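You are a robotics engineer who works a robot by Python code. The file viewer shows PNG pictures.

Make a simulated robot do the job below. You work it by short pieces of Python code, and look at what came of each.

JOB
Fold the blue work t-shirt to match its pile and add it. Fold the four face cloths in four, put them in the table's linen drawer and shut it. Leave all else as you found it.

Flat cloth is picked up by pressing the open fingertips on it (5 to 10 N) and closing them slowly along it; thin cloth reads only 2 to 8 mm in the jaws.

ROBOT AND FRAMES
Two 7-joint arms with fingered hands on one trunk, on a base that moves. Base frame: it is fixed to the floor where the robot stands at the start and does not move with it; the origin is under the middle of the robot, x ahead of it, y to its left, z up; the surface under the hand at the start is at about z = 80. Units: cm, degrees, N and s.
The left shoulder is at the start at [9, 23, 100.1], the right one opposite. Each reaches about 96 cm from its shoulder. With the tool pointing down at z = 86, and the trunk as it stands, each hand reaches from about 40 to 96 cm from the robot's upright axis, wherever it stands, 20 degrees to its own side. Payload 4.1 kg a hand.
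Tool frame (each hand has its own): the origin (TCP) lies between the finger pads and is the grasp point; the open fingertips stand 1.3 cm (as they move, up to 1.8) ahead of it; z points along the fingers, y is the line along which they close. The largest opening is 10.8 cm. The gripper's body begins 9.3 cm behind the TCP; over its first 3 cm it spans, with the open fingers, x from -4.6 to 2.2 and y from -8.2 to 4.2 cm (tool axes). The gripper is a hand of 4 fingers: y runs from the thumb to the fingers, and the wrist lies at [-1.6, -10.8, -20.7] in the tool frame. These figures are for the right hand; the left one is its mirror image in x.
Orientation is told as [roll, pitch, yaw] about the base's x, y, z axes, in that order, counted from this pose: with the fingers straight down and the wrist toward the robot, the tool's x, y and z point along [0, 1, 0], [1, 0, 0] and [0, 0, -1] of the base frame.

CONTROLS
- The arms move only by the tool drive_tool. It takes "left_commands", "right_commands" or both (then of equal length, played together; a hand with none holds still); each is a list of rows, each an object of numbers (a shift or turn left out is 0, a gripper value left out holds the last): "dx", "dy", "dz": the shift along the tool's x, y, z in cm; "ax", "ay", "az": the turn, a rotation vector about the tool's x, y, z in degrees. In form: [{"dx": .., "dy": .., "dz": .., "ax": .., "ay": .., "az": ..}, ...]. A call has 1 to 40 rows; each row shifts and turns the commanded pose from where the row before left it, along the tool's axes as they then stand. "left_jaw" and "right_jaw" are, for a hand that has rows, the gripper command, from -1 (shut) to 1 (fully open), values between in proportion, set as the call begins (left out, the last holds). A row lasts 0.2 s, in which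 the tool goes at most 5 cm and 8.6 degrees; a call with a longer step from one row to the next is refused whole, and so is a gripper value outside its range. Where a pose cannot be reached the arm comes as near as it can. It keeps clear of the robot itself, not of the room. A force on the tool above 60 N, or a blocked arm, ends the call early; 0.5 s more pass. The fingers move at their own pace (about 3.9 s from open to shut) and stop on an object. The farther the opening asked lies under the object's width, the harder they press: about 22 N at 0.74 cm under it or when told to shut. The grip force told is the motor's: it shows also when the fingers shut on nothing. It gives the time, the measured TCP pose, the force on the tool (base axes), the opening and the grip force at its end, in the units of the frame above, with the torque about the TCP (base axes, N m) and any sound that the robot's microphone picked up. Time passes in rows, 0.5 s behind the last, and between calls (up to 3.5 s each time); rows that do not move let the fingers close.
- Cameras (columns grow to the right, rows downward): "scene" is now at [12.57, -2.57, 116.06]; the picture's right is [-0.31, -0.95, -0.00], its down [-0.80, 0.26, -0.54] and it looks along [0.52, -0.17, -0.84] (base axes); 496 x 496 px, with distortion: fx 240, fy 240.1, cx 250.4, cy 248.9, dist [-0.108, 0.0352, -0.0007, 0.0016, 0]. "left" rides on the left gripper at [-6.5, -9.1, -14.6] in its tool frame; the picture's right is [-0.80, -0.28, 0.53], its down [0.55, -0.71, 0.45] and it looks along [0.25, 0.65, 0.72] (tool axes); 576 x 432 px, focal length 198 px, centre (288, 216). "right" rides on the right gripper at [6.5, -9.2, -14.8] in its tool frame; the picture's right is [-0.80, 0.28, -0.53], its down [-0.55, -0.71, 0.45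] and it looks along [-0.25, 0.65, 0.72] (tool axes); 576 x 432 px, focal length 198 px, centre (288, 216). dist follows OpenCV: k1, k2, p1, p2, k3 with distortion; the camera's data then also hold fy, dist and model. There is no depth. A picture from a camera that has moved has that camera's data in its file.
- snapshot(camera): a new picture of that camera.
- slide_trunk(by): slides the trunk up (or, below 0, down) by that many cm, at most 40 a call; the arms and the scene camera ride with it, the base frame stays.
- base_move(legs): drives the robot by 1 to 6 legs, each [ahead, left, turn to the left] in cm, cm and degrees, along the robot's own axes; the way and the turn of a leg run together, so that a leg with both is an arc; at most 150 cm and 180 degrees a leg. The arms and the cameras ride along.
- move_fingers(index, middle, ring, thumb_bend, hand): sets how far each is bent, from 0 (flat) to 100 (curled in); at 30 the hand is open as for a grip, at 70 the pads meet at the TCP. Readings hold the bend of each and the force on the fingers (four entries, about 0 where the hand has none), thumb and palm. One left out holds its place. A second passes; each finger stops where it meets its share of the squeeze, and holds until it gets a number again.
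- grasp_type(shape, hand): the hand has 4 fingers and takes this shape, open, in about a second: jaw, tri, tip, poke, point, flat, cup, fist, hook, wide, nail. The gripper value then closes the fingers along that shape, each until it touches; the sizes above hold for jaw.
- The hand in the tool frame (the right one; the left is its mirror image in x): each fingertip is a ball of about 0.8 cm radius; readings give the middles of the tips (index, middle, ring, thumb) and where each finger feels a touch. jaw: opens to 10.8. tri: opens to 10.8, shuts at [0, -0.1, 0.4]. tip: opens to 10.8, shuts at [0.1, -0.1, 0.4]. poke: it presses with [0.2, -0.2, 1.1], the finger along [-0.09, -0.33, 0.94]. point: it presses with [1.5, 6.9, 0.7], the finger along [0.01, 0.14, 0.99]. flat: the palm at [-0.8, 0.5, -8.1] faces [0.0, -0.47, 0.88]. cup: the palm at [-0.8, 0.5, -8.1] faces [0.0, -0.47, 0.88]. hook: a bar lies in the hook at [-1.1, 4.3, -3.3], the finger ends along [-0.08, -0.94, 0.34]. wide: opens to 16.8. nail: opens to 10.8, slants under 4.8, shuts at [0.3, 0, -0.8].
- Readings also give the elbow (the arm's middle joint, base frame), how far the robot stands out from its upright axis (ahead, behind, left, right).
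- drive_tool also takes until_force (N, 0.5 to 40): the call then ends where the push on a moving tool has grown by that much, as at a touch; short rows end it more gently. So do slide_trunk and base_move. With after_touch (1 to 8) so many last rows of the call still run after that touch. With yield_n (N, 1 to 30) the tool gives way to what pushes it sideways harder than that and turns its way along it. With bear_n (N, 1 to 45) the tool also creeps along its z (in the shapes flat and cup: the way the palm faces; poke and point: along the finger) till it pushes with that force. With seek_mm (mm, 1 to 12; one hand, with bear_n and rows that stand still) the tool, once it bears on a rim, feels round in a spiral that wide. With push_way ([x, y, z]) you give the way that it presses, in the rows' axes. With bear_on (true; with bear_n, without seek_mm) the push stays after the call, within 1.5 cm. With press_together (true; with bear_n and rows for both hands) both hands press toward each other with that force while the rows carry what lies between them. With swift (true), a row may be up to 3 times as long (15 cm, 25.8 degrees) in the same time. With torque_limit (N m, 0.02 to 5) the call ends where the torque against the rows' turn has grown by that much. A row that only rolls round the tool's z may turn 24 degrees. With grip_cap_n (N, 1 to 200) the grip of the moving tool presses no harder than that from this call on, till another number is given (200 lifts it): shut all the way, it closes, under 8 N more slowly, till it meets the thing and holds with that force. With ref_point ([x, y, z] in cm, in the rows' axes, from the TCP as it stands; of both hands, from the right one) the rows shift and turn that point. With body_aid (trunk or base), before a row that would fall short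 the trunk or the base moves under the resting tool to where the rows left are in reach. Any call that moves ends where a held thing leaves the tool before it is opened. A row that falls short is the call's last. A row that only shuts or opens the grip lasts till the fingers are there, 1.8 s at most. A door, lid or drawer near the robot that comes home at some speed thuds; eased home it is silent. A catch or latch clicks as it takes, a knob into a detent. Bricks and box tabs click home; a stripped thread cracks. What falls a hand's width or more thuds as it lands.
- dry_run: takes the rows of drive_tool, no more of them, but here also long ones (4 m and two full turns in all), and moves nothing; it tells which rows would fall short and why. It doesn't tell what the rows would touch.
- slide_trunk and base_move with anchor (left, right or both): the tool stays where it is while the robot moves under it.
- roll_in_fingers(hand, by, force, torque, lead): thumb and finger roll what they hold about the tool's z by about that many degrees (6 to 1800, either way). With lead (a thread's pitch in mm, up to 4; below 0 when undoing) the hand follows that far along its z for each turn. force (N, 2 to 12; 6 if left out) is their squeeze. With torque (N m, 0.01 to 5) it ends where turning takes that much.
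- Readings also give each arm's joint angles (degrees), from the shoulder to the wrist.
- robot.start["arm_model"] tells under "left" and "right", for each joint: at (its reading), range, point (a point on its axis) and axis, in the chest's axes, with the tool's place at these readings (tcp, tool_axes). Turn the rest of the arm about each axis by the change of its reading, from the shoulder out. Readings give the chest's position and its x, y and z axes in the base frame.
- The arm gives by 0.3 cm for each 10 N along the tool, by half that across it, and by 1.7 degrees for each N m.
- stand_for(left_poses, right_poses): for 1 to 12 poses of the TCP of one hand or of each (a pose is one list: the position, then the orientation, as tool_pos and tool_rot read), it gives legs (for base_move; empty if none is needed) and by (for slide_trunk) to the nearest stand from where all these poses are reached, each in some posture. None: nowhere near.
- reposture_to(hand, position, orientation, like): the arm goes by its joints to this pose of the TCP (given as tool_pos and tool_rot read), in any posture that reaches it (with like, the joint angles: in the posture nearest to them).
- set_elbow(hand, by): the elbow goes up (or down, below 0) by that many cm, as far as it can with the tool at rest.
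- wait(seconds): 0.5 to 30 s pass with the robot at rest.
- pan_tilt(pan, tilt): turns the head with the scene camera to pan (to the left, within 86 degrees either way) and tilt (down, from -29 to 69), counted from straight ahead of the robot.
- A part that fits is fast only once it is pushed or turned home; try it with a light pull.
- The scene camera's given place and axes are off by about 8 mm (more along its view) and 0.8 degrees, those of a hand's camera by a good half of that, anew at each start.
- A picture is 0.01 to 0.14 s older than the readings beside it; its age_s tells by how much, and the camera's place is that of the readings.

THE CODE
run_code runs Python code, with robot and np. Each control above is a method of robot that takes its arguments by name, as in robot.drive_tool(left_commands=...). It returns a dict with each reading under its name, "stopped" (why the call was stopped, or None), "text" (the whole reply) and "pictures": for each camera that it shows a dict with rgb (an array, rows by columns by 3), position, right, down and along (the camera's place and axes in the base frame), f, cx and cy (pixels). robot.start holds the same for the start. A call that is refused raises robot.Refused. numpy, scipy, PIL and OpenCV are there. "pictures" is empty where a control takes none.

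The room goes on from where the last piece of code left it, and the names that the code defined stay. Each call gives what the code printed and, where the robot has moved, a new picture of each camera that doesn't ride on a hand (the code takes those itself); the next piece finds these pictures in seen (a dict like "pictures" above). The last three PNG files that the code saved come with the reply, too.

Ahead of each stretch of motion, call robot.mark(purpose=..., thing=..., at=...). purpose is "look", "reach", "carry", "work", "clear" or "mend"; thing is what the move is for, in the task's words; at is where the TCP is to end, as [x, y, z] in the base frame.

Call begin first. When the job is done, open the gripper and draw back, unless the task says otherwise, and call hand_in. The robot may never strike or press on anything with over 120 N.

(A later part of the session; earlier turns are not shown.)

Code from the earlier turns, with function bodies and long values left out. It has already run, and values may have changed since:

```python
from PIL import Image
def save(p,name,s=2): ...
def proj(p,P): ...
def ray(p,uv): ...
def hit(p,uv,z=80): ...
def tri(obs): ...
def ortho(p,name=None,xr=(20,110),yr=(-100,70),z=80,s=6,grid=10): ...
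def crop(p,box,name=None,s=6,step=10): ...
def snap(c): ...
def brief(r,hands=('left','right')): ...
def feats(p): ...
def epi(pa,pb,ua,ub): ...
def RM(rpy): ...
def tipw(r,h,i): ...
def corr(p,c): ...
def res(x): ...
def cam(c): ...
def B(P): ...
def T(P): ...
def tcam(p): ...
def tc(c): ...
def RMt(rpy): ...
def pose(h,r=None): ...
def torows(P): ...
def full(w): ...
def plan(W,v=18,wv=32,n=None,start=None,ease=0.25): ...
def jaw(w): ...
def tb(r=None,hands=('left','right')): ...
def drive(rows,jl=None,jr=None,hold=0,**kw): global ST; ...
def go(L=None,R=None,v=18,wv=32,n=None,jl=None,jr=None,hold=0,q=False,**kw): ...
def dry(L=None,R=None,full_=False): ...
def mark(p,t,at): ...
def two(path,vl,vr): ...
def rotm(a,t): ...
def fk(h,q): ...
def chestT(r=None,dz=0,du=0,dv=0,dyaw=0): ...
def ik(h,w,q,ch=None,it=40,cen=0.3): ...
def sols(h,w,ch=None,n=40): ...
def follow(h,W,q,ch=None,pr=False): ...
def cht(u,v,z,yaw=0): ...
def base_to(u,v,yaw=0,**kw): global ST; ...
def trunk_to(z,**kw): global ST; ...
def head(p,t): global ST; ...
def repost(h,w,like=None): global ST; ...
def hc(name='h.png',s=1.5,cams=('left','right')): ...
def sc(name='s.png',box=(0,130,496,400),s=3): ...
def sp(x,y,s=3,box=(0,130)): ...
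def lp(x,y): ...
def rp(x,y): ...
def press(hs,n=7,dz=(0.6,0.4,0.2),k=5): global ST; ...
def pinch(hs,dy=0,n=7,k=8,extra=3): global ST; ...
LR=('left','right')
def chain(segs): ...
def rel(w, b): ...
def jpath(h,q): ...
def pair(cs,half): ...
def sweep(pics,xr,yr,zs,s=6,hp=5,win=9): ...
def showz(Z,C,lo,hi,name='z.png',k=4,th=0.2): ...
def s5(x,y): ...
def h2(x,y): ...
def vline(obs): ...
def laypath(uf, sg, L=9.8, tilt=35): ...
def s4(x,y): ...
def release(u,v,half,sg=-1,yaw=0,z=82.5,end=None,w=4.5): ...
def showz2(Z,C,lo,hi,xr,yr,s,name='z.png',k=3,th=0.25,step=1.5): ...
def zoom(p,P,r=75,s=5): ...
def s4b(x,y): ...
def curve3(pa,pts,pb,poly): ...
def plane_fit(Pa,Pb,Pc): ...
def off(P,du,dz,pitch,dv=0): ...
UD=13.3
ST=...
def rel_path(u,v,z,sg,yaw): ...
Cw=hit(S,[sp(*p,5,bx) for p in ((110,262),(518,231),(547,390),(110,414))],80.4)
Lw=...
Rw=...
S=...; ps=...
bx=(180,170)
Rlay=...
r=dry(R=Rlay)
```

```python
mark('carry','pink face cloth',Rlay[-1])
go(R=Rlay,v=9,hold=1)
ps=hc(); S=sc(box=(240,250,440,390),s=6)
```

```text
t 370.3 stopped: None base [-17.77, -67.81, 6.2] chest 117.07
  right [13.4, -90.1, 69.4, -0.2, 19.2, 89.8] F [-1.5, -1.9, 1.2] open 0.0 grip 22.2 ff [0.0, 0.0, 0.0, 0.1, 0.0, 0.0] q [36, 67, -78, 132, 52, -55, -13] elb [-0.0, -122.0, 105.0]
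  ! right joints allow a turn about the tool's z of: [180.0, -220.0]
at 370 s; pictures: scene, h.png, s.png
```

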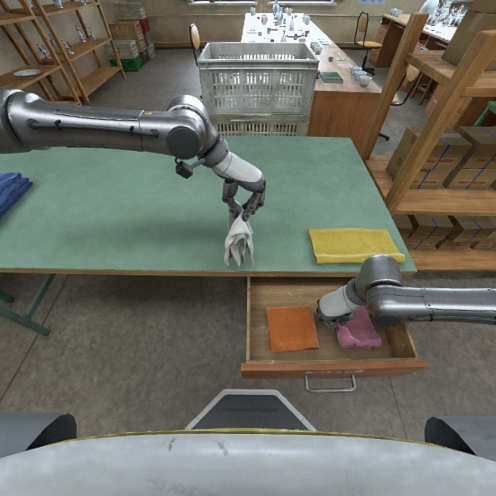

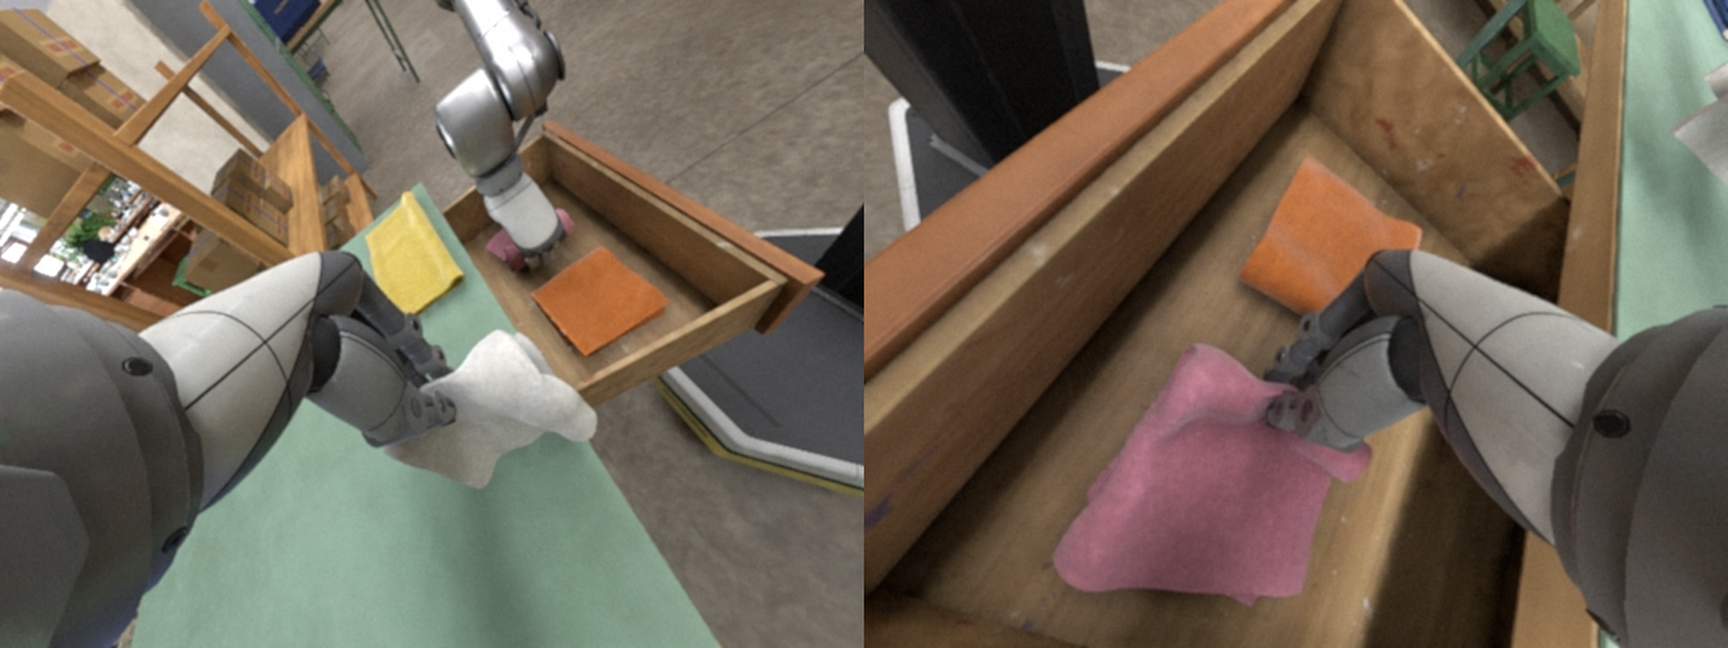

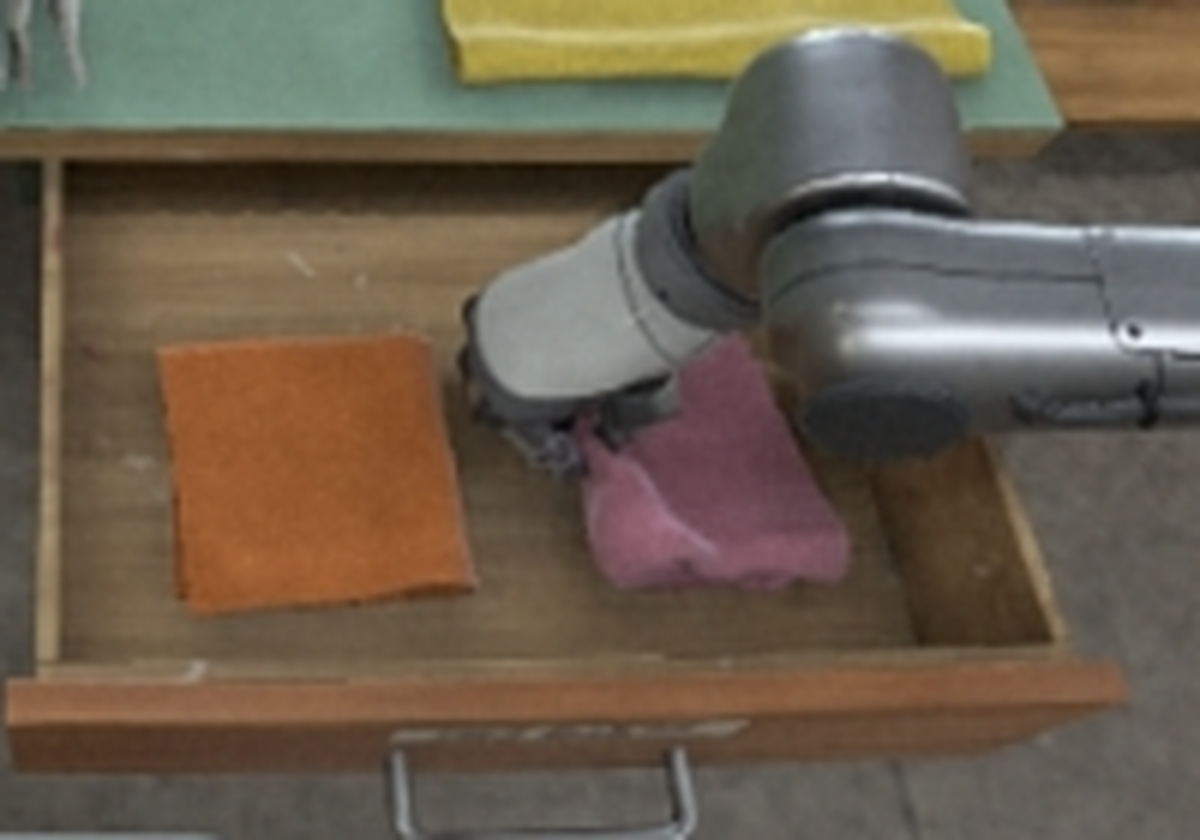

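```python
a=[crop(S,(325,290,395,360),s=11),crop(ps[1],(110,220,350,430),s=4)]
h=min(x.shape[0] for x in a); Image.fromarray(np.hstack([x[:h] for x in a])).save('z.png')
bx=(240,250)
print(hit(S,[sp(845,578,6,bx),sp(790,586,6,bx),sp(620,586,6,bx),sp(740,335,6,bx)],67.3))
print(hit(ps[1],[rp(1057,560),rp(1090,495),rp(1300,592),rp(1252,603),rp(1195,345)],67.5))
```

```text
[[   7.09 -102.56   67.3 ]
 [   6.8   -99.77   67.3 ]
 [   7.    -91.61   67.3 ]
 [  19.59 -100.67   67.3 ]]
[[   7.68 -102.25   67.5 ]
 [   7.24  -99.45   67.5 ]
 [  20.81  -99.87   67.5 ]
 [  18.06 -101.19   67.5 ]
 [   7.33  -90.4    67.5 ]]
at 370 s; pictures: z.png
```

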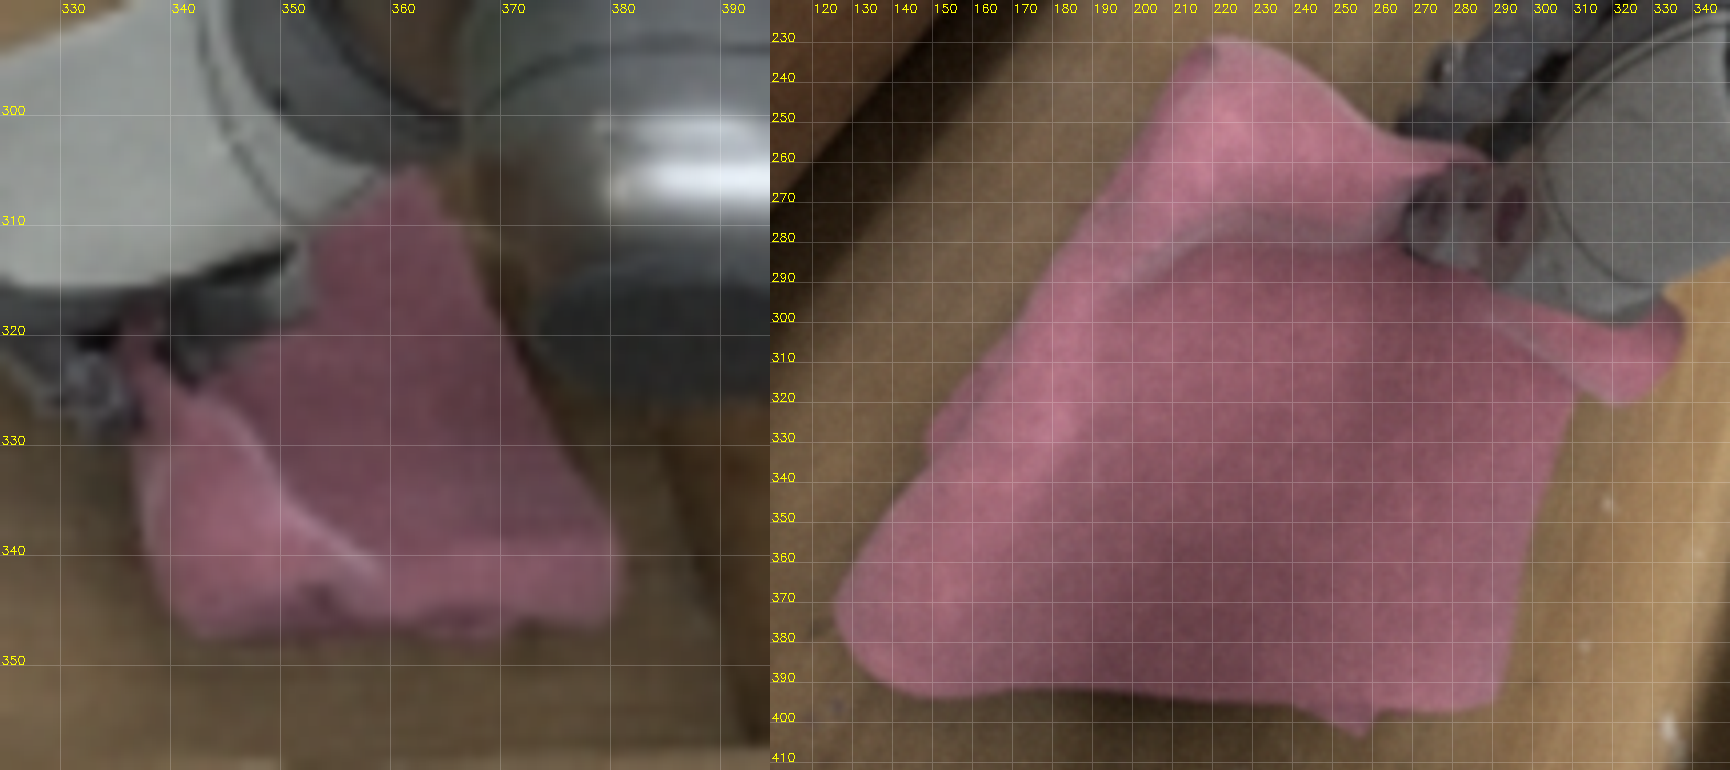

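```python
Pl=list(pose('left'))
Ra=[[UD,-89.4,70.0,0,20,90],[UD,-88.2,71.2,0,21,90]]
Rb=[[UD,-88.2,74.2,0,20,90],[14.5,-92,82,0,14,90],[22,-95.5,88,0,6,90],[30,-96.4,88.3,0,0,90],[33,-96.4,85,0,-1.5,90]]
La=[Pl,Pl]; Lb=[Pl,[29.5,-64.2,95.7,0,3,-90],[25,-67,95.2,0,4,-90],[18,-70.5,94,0,7,-90],[12.9,-72,90,0,10,-90]]
r=dry(La+Lb,Ra+Rb)
if 'every row' in r['text']:
    mark('clear','pink face cloth',Rb[1])
    drive(chain([({'left':La,'right':Ra},dict(n=6))]),jr=3.8)
    mark('carry','white face cloth',Lb[-1])
    go(L=Lb,R=Rb,v=15,jr=5.2,hold=1)
    ps=hc(); S=sc(box=(220,190,440,390),s=5)
```

```text
every row is in reach
left fingertips at the last pose, as now bent (base frame): [[19.6, -70.3, 89.5], [21.4, -70.4, 89.3], [23.1, -69.9, 89.8], [20.3, -68.3, 89.8]]
right fingertips at the last pose, as now bent (base frame): [[42.0, -92.2, 84.6], [44.2, -91.8, 84.5], [45.8, -91.9, 85.0], [43.3, -93.9, 84.6]]
t 375.5 stopped: None base [-17.77, -67.81, 6.2] chest 117.19
  left [12.9, -72.0, 89.9, -0.1, 10.0, -90.1] F [2.2, -0.3, -0.9] open 0.0 grip 22.2 ff [0.0, 0.0, 0.0, 0.0, 0.1, 0.0] q [86, 37, -92, 137, 61, -52, 35] elb [21.0, -32.0, 120.0]
  right [33.0, -96.3, 85.0, 0.3, -1.3, 90.0] F [-0.2, 0.1, 0.7] open 5.2 grip 0.0 ff [0.0, 0.0, 0.0, 0.0, 0.0, 0.0] q [54, 72, -61, 102, 117, -59, -62] elb [4.0, -122.0, 115.0]
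  ! left joints allow a turn about the tool's z of: [210.0, -120.0]
  ! right joints allow a turn about the tool's z of: [190.0, -140.0]
at 377 s; pictures: scene, h.png, s.png
```

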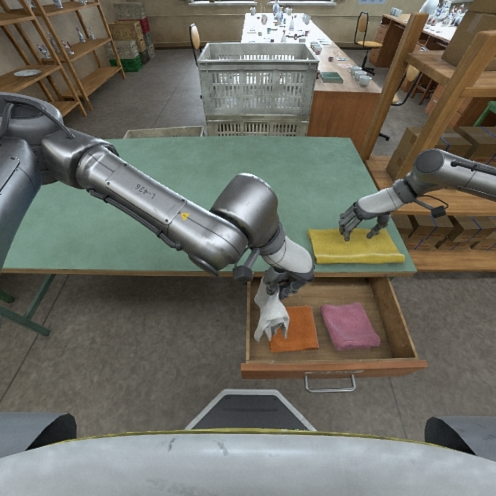

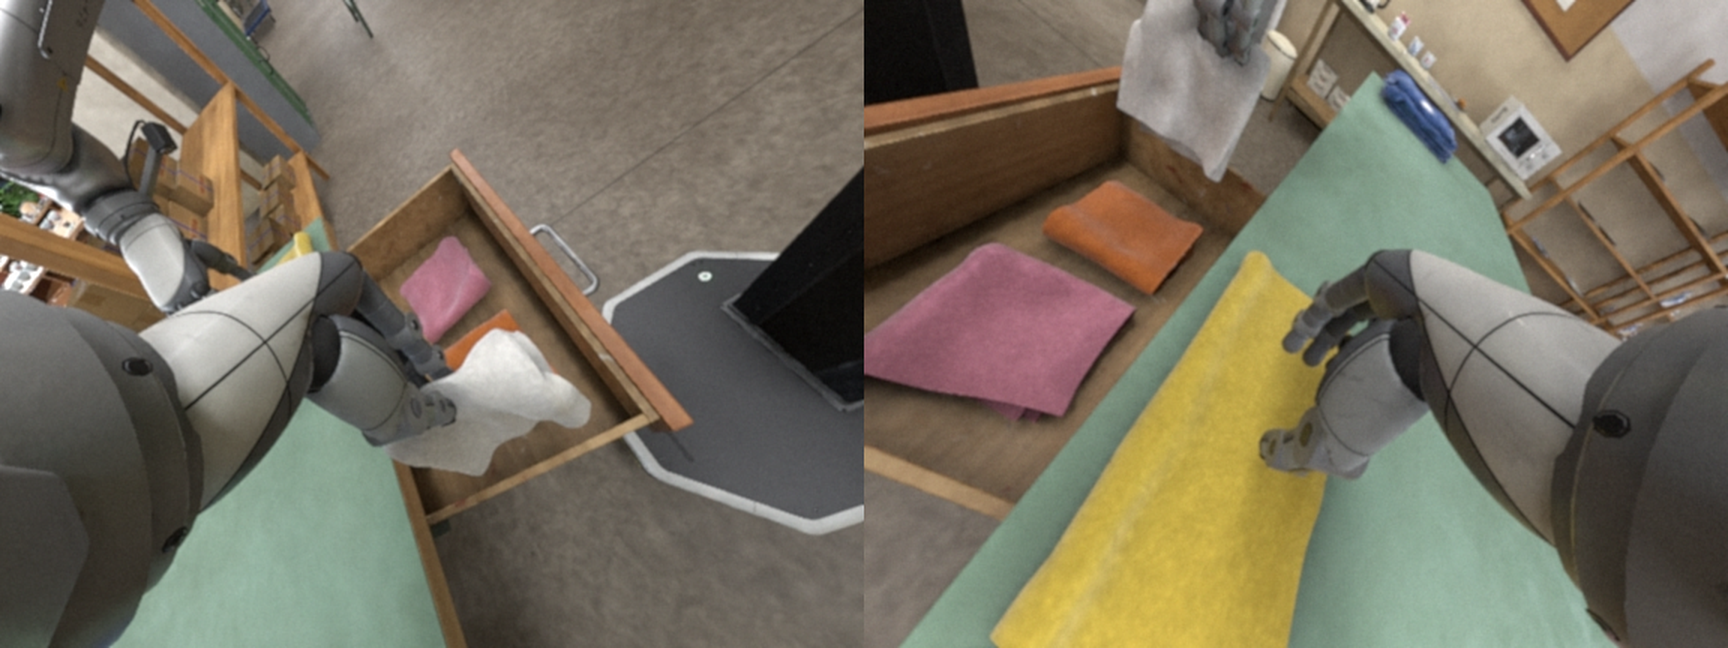

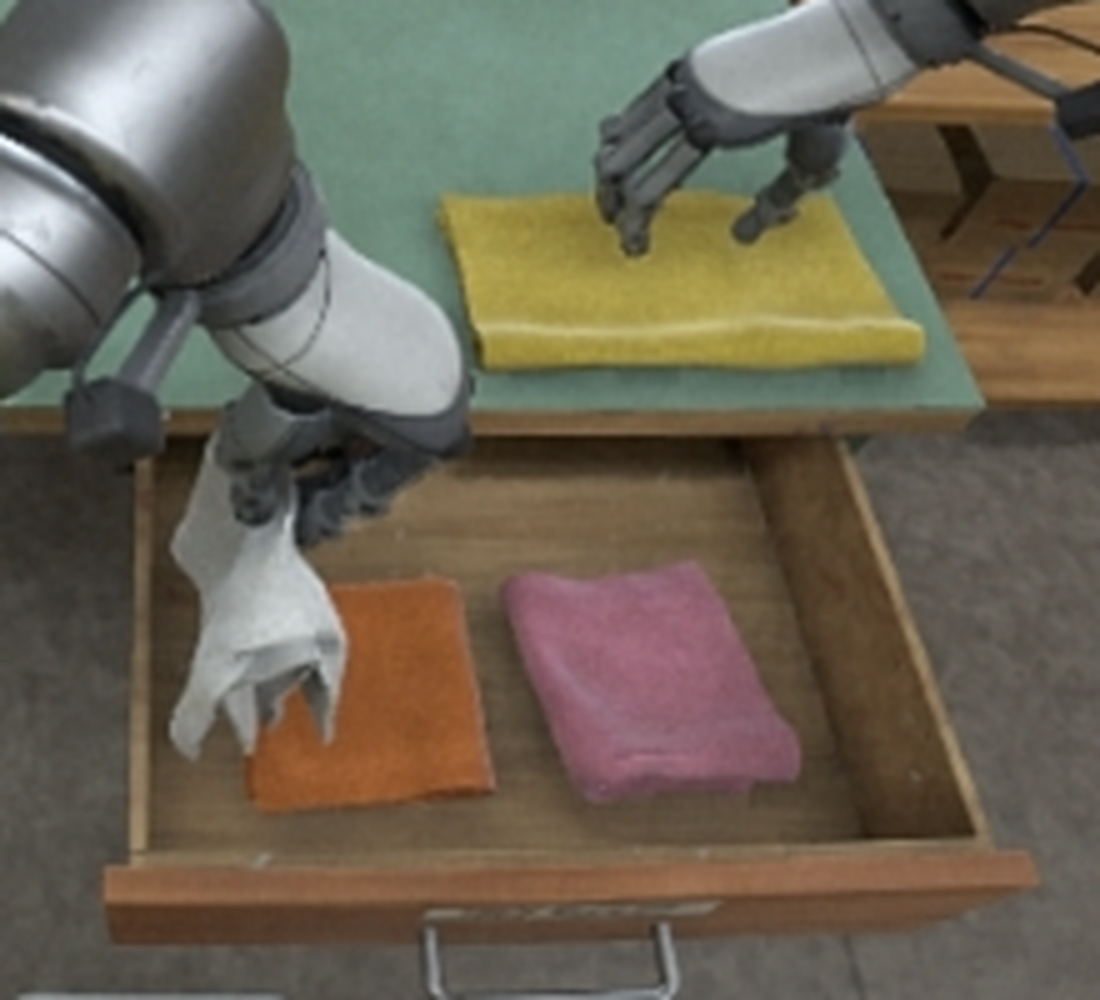

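```python
bx=(220,190)
print('white lead',tri([(S,sp(328,742,5,bx)),(ps[1],rp(1119,108))]))
print('white trail',tri([(S,sp(190,757,5,bx)),(ps[0],lp(580,425))]))
print('white far trail',tri([(S,sp(172,548,5,bx)),(ps[0],lp(483,474))]))
print('white far low',tri([(ps[1],rp(1213,180)),(ps[0],lp(483,474))]))
print('pink far-left',tri([(S,sp(508,582,5,bx)),(ps[1],rp(1133,309))]))
print('pink far-right',tri([(S,sp(695,563,5,bx)),(ps[1],rp(1062,414))]))
print('pink near-left',tri([(S,sp(605,762,5,bx)),(ps[1],rp(990,246))]),tri([(S,sp(605,762,5,bx)),(ps[0],lp(486,280))]))
print('pink near-right',tri([(S,sp(797,745,5,bx)),(ps[0],lp(448,237))]))
print('orange',tri([(S,sp(455,583,5,bx)),(ps[1],rp(1155,292))]),tri([(S,sp(490,790,5,bx)),(ps[1],rp(1047,220))]))
```

```text
white lead (array([  6.65, -73.96,  78.33]), [array([-0.5, -0.7]), array([-1.4, -0.4])])
white trail (array([  7.01, -67.33,  73.98]), [array([-1.2,  0.1]), array([-1.5, -1.9])])
white far trail (array([ 15.99, -66.67,  79.63]), [array([-0., -0.]), array([-0. , -0.1])])
white far low (array([ 17.2 , -67.22,  74.38]), [array([3.6, 0.6]), array([ 2.9, -3.8])])
pink far-left (array([ 19.41, -87.36,  67.77]), [array([0., 0.]), array([ 0.1, -0. ])])
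pink far-right (array([ 20.96, -99.52,  67.24]), [array([-0.6, -0.5]), array([-2.2,  0.5])])
pink near-left (array([  7.7 , -90.47,  69.88]), [array([0.4, 0.3]), array([1.5, 0.1])]) (array([  7.39, -89.97,  69.79]), [array([-1.2,  1.6]), array([-2.4, -0.6])])
pink near-right (array([   8.58, -101.86,   68.86]), [array([-0.3,  0.7]), array([-0.8, -0.1])])
orange (array([ 19.64, -83.99,  67.65]), [array([-0.5, -0.6]), array([-1.4, -0. ])]) (array([  6.93, -84.07,  68.41]), [array([-0.5, -0.5]), array([-1.5, -0.2])])
at 377 s; pictures: none, as the robot has not moved
```

```python
mark('reach','yellow face cloth',[33,-96.4,82])
go(R=[[33,-96.4,83.2,0,-1.5,90]],n=2,q=True)
press(['right'],n=8); tb(hands=('right',))
pinch(['right'],n=8); tb(hands=('right',))
S=sc(name='s0.png',box=(280,190,440,290),s=6)
UW=12.9
Llay=[[UW,-72.4,86.8,0,13,-90],[UW,-70.8,82.8,0,19,-90],[UW,-70.4,79.7,0,25,-90],[UW,-74.5,76.7,0,29,-90],[UW,-79.5,73.5,0,28,-90],[UW,-82.7,71.2,0,25,-90]]
Rl=[[33,-96.4,84.5,0,-1,90],[33,-96.4,88,0,-1,90],[33,-96.4,91,0,0,90],[32.8,-96.5,94,0,0,90],[32,-97,96.3,0,1,90],[30.5,-97.5,96.8,0,2,90]]
r=dry(Llay,Rl)
if 'every row' in r['text'] and ST['right_grasp_force']>15:
    mark('carry','white face cloth',Llay[-1])
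    go(L=Llay,R=Rl,v=9,hold=1)
    ps=hc(); S=sc(box=(230,180,440,390),s=5)
```

```text
t 379.8 stopped: None base [-17.77, -67.81, 6.2] chest 117.19
  right [33.0, -96.3, 81.8, -0.2, -1.3, 90.0] F [-0.1, -2.6, 4.9] open 5.18 grip 0.0 ff [0.1, 0.0, 0.0, 0.1, 0.0, 0.0] q [52, 70, -61, 100, 115, -57, -63] elb [4.0, -121.0, 113.0]
  ! right joints allow a turn about the tool's z of: [190.0, -140.0]
t 384.5 stopped: None base [-17.77, -67.81, 6.2] chest 117.19
  right [33.1, -96.4, 81.8, -0.3, -1.2, 90.0] F [0.1, -2.9, 8.0] open 0.0 grip 22.0 ff [0.0, 0.0, 0.0, 0.1, 0.0, 0.0] q [52, 70, -61, 100, 115, -57, -64] elb [5.0, -121.0, 113.0]
  ! right joints allow a turn about the tool's z of: [190.0, -140.0]
every row is in reach
left fingertips at the last pose, as now bent (base frame): [[20.9, -80.8, 70.7], [22.7, -80.7, 70.5], [24.4, -80.4, 71.0], [21.6, -79.0, 71.5]]
right fingertips at the last pose, as now bent (base frame): [[39.6, -93.7, 96.0], [41.5, -93.3, 96.0], [43.3, -93.3, 96.4], [40.8, -95.4, 96.1]]
t 388.4 stopped: None base [-17.77, -67.81, 6.2] chest 117.07
  left [12.9, -82.6, 71.1, 0.1, 25.1, -89.9] F [1.9, 0.9, -0.9] open 0.0 grip 22.0 ff [0.0, 0.1, 0.0, 0.0, 0.0, 0.0] q [79, 5, -103, 102, 62, -57, 32] elb [20.0, -50.0, 108.0]
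  right [30.5, -97.5, 96.4, 0.1, 1.4, 90.0] F [-0.3, 0.0, -0.1] open 0.0 grip 21.8 ff [0.1, 0.0, 0.0, 0.1, 0.1, 0.0] q [60, 82, -55, 110, 121, -67, -53] elb [1.0, -123.0, 121.0]
  ! left joints allow a turn about the tool's z of: [80.0, -90.0]
  ! right joints allow a turn about the tool's z of: [180.0, -150.0]
at 390 s; pictures: scene, s0.png, h.png, s.png
```

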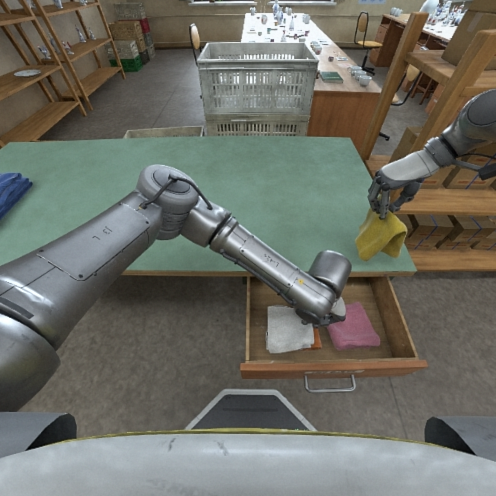

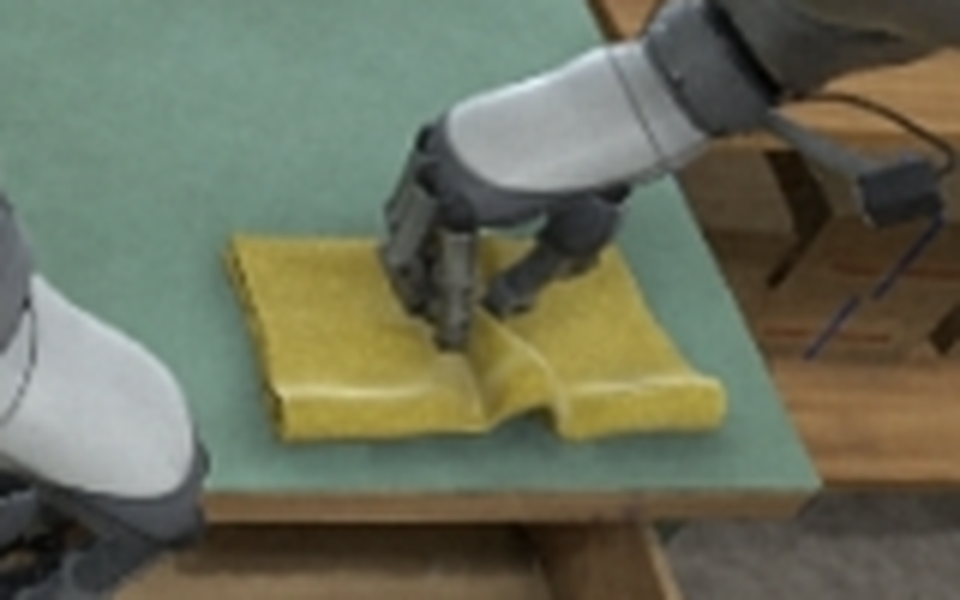

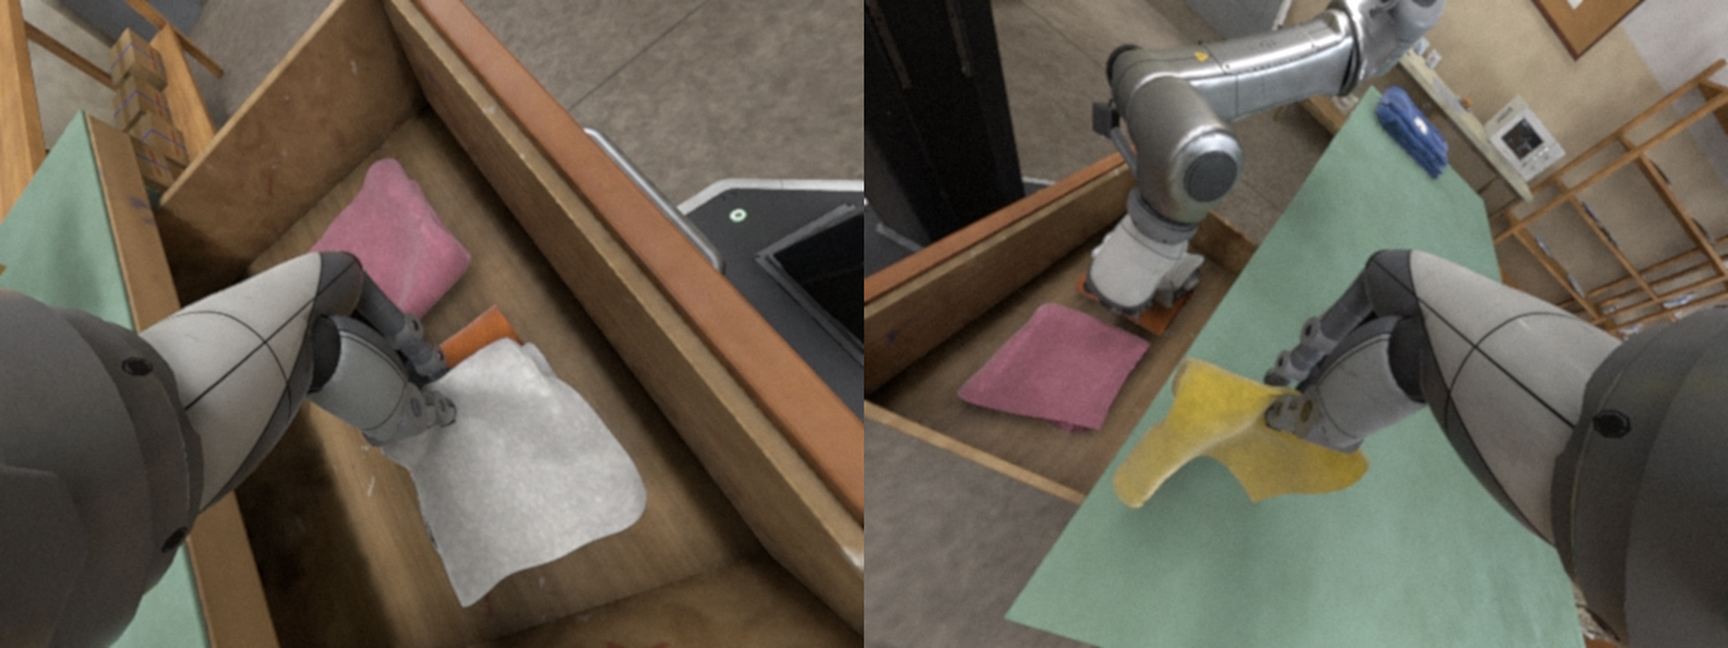

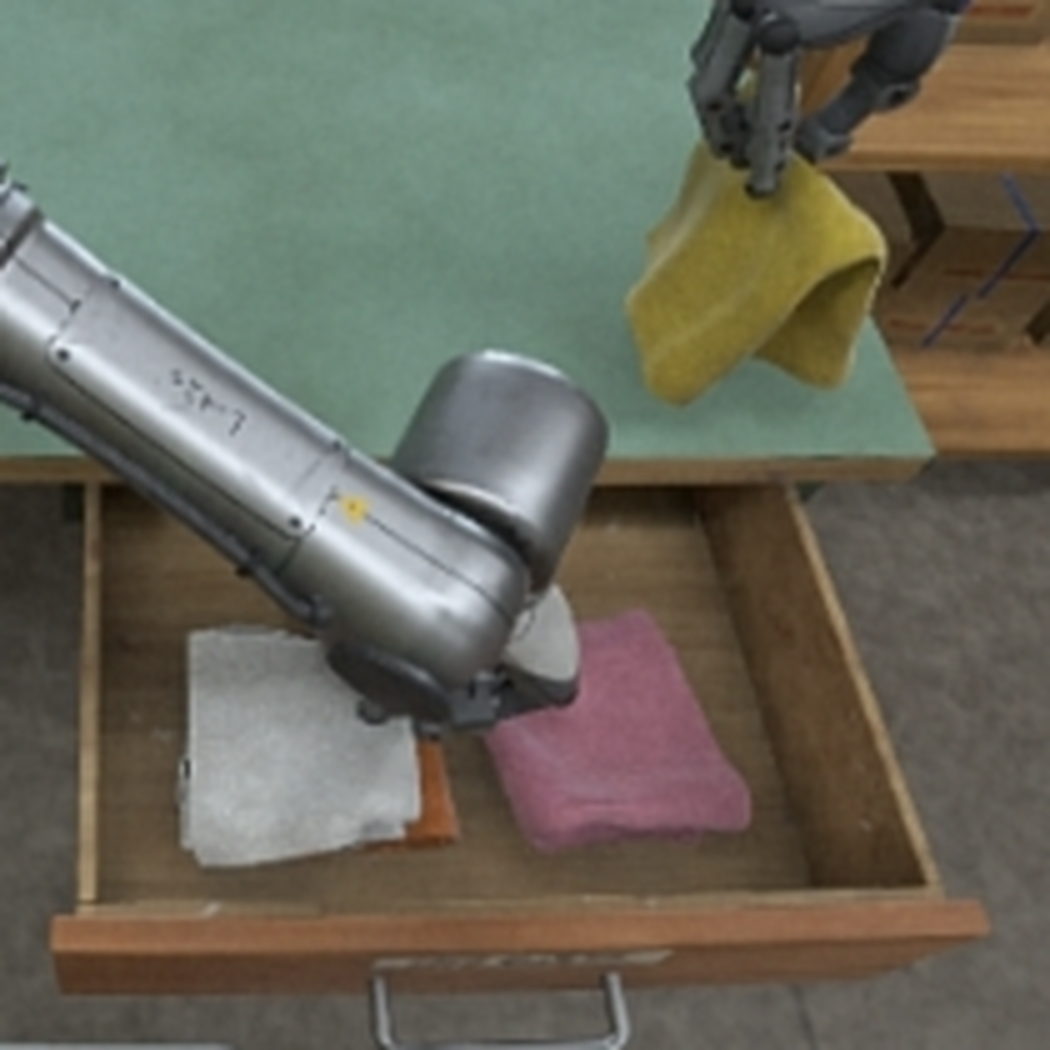

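```python
bx=(230,180)
print('yellow trail near',tri([(S,sp(835,385,5,bx)),(ps[1],rp(1130,505))]))
La=[[UW,-83.5,71.6,0,26,-90],[UW,-84.9,72.8,0,26,-90]]
Lb=[[UW,-84.9,75.8,0,23,-90],[14,-79,84,0,15,-89],[20,-68,90,0,7,-82],[28,-57,92,0,2,-70],[33,-50,92,0,0,-60]]
Pr=list(pose('right'))
Ra=[Pr,Pr]; Rb=[Pr,[30,-97.5,96.5,0,2,90],[26,-97.7,96.2,0,4,90],[19,-97.8,94.5,0,8,90],[13.8,-97.5,90.5,0,12,90]]
r=dry(La+Lb,Ra+Rb)
if 'every row' in r['text']:
    mark('clear','white face cloth',Lb[-1])
    drive(chain([({'left':La,'right':Ra},dict(n=6))]),jl=4.2)
    mark('carry','yellow face cloth',Rb[-1])
    go(L=Lb,R=Rb,v=16,hold=1)
    ps=hc(); S=sc(box=(230,220,450,390),s=6)
```

```text
yellow trail near (array([  26.8 , -105.67,   83.79]), [array([-1.4, -1.2]), array([-5.1,  1.6])])
every row is in reach
left fingertips at the last pose, as now bent (base frame): [[37.6, -46.8, 91.6], [39.2, -45.9, 91.5], [40.4, -44.6, 91.9], [37.2, -44.7, 91.6]]
right fingertips at the last pose, as now bent (base frame): [[23.1, -95.6, 90.1], [25.2, -95.3, 90.0], [26.7, -95.1, 90.5], [24.2, -97.2, 90.5]]
t 395.4 stopped: None base [-17.77, -67.81, 6.2] chest 117.14
  left [33.1, -50.0, 92.2, 0.3, 0.0, -60.2] F [0.9, -1.4, -1.8] open 4.31 grip 0.0 ff [0.1, 0.1, 0.0, 0.0, 0.0, 0.0] q [77, 70, -87, 125, 74, -36, 17] elb [9.0, -13.0, 122.0]
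  right [13.8, -97.5, 90.6, 0.0, 12.1, 90.1] F [0.6, 1.0, 1.2] open 0.0 grip 22.0 ff [0.0, 0.0, 0.0, 0.1, 0.0, 0.1] q [50, 98, -62, 144, 101, -52, -36] elb [-8.0, -126.0, 124.0]
  ! left joints allow a turn about the tool's z of: [190.0, -140.0]
  ! right joints allow a turn about the tool's z of: [0.0, -150.0]
at 396 s; pictures: scene, h.png, s.png
```

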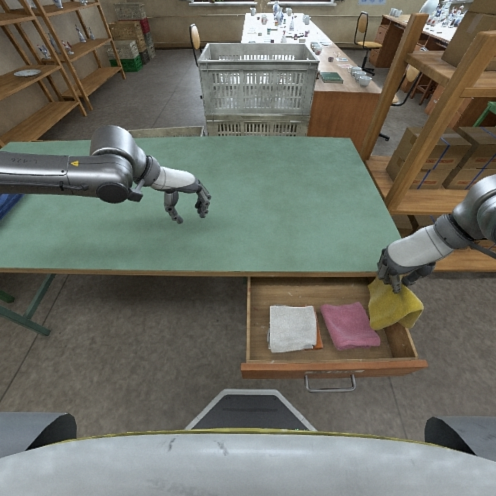

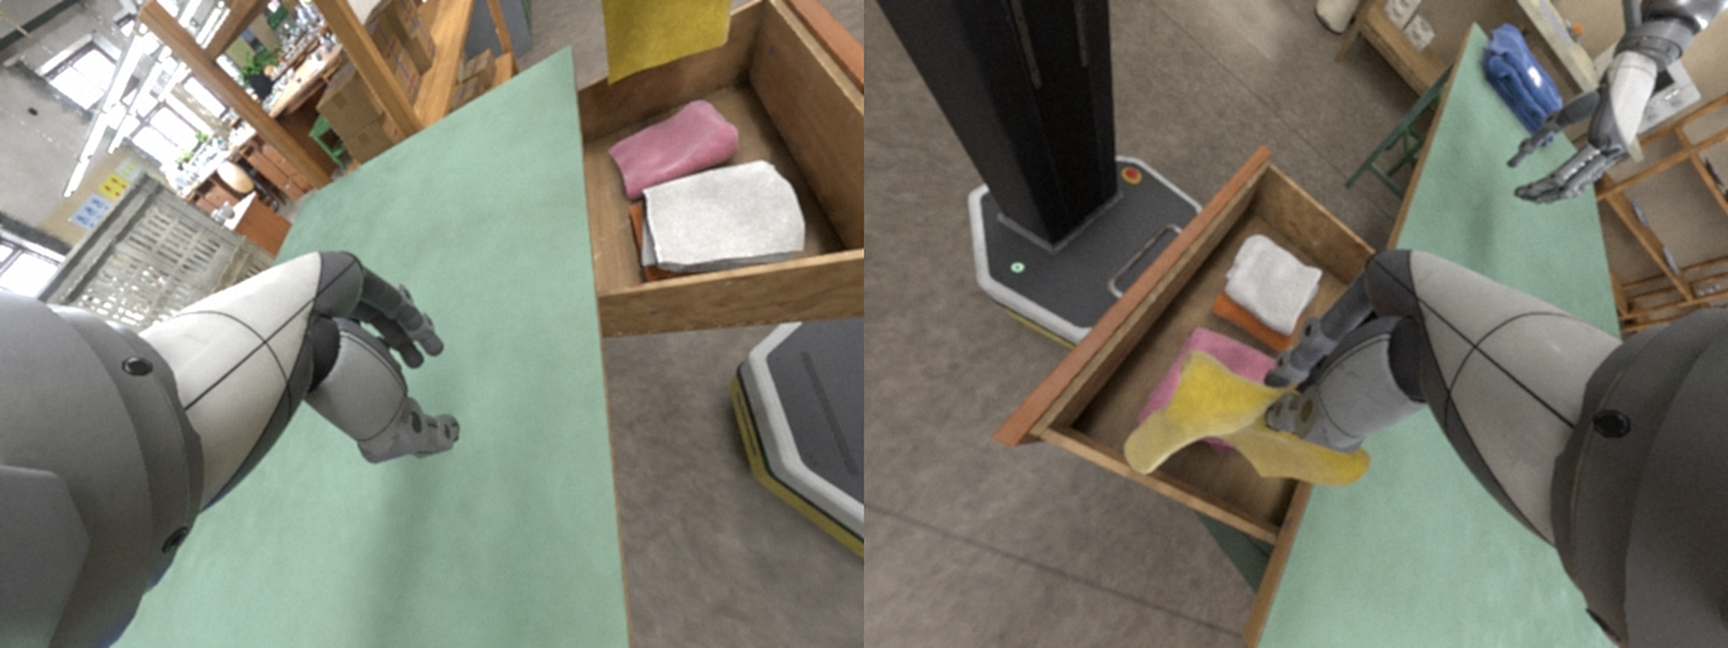

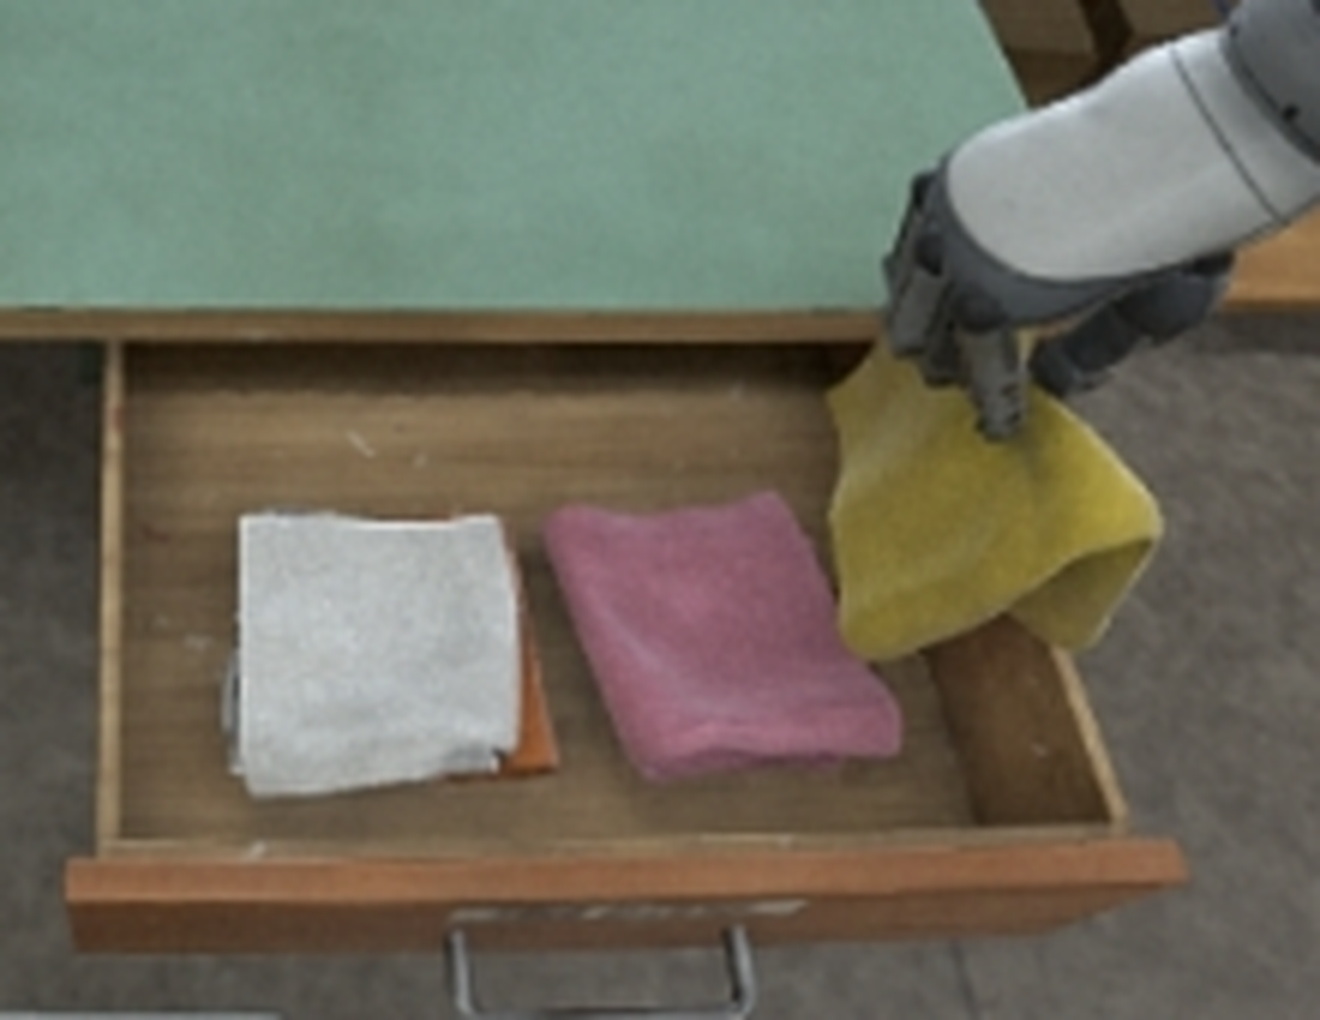

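```python
bx=(230,220)
print('lead near',tri([(S,sp(868,656,6,bx)),(ps[0],lp(727,42))]))
print('lead far',tri([(S,sp(832,520,6,bx)),(ps[0],lp(611,82))]),tri([(S,sp(828,395,6,bx)),(ps[0],lp(611,82))]))
print('trail near',tri([(S,sp(1085,648,6,bx)),(ps[1],rp(1142,470))]))
print('white far right',tri([(S,sp(497,517,6,bx)),(ps[0],lp(642,192))]),tri([(S,sp(497,517,6,bx)),(ps[1],rp(1290,333))]))
print('white near right',tri([(S,sp(517,745,6,bx)),(ps[0],lp(768,163))]))
print('white far left',tri([(S,sp(240,517,6,bx)),(ps[0],lp(657,260))]))
print('white near left',tri([(S,sp(250,795,6,bx)),(ps[0],lp(803,245))]))
Image.fromarray(np.hstack([crop(ps[0],(390,0,560,200),s=4),crop(ps[1],(160,140,350,340),s=4)])).save('z.png')
```

```text
lead near (array([  8.17, -96.16,  78.49]), [array([-0.2,  0.3]), array([-0.5, -0.2])])
lead far (array([ 17.71, -98.78,  76.94]), [array([ 2.9, -9.3]), array([12.2,  3.3])]) (array([ 19.9 , -97.33,  79.56]), [array([ 0., -0.]), array([0.1, 0. ])])
trail near (array([   9.29, -105.79,   78.  ]), [array([-2.2, -2.9]), array([-7.6, -0.1])])
white far right (array([ 18.11, -83.77,  70.84]), [array([ 0.1, -0.1]), array([0.2, 0.1])]) (array([ 17.98, -83.71,  70.98]), [array([0. , 0.1]), array([0.1, 0. ])])
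white near right (array([  6.67, -82.72,  71.1 ]), [array([-1.1,  1.4]), array([-2.8, -1.1])])
white far left (array([ 18.02, -71.33,  71.4 ]), [array([ 0.5, -0.6]), array([1.2, 0.7])])
white near left (array([  5.72, -71.55,  68.82]), [array([ 0.8, -0.7]), array([2.2, 1. ])])
at 396 s; pictures: z.png
```

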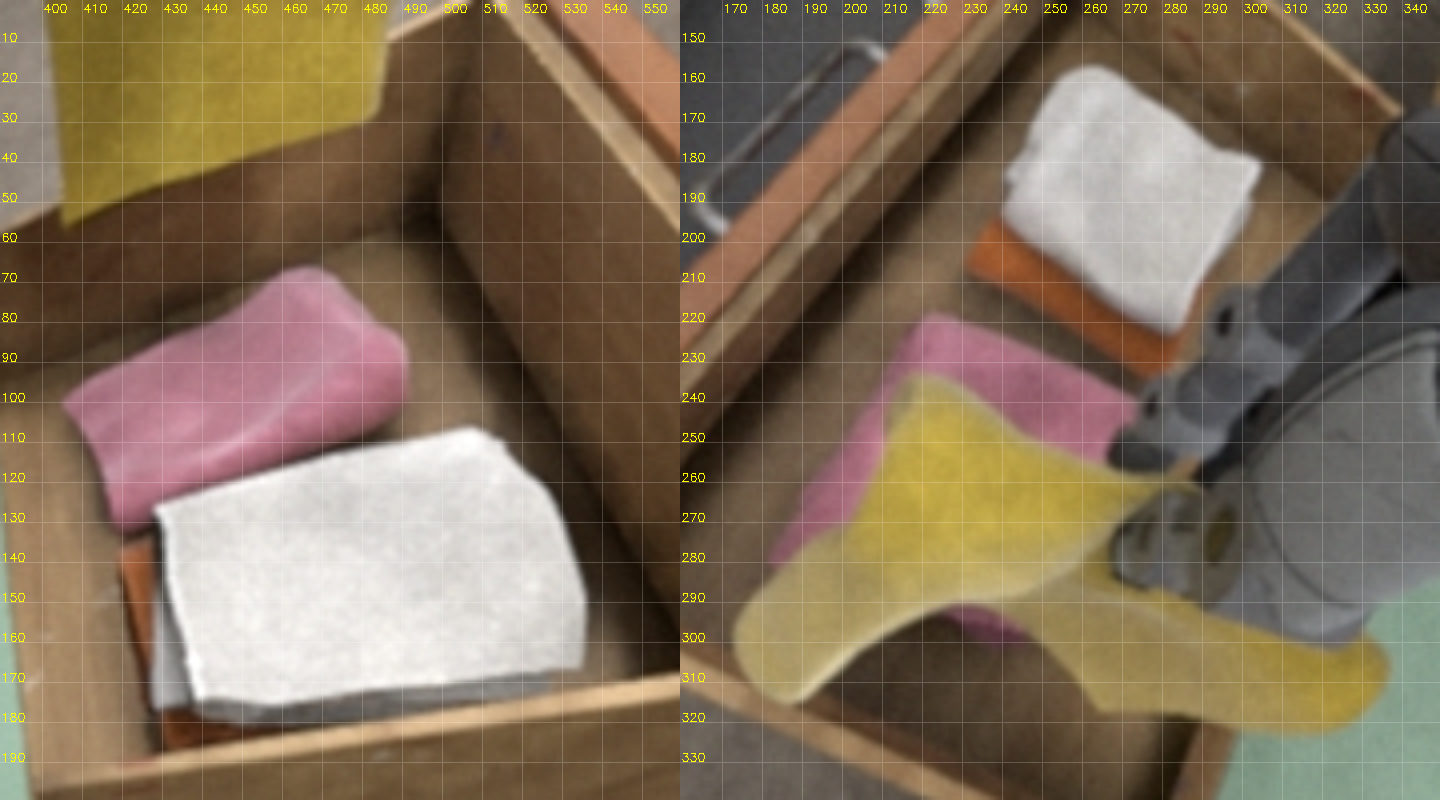

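```python
UY=13.6
Rlay=[[UY,-96.6,86.5,0,13,90],[UY,-99.6,83.8,0,18,90],[UY,-101.8,81,0,24,90],[UY,-98.6,77.7,0,28,90],[UY,-93.6,74.4,0,25,90],[UY,-89.9,71.9,0,19,90]]
r=dry(R=Rlay)
if 'every row' in r['text']:
    mark('carry','yellow face cloth',Rlay[-1])
    go(R=Rlay,v=8,hold=1)
    ps=hc(); S=sc(box=(240,250,440,390),s=6)
```

```text
every row is in reach
right fingertips at the last pose, as now bent (base frame): [[22.1, -88.1, 71.5], [24.3, -87.9, 71.4], [25.8, -87.6, 71.8], [23.4, -89.7, 72.0]]
t 399.8 stopped: None base [-17.77, -67.81, 6.2] chest 116.94
  right [13.6, -89.9, 71.8, 0.0, 19.0, 89.8] F [-2.5, -1.0, -0.6] open 0.0 grip 22.1 ff [0.0, 0.1, 0.0, 0.1, 0.0, 0.1] q [28, 65, -64, 135, 56, -65, -18] elb [-3.0, -122.0, 102.0]
  ! right joints allow a turn about the tool's z of: [170.0, -230.0]
at 400 s; pictures: scene, h.png, s.png
```

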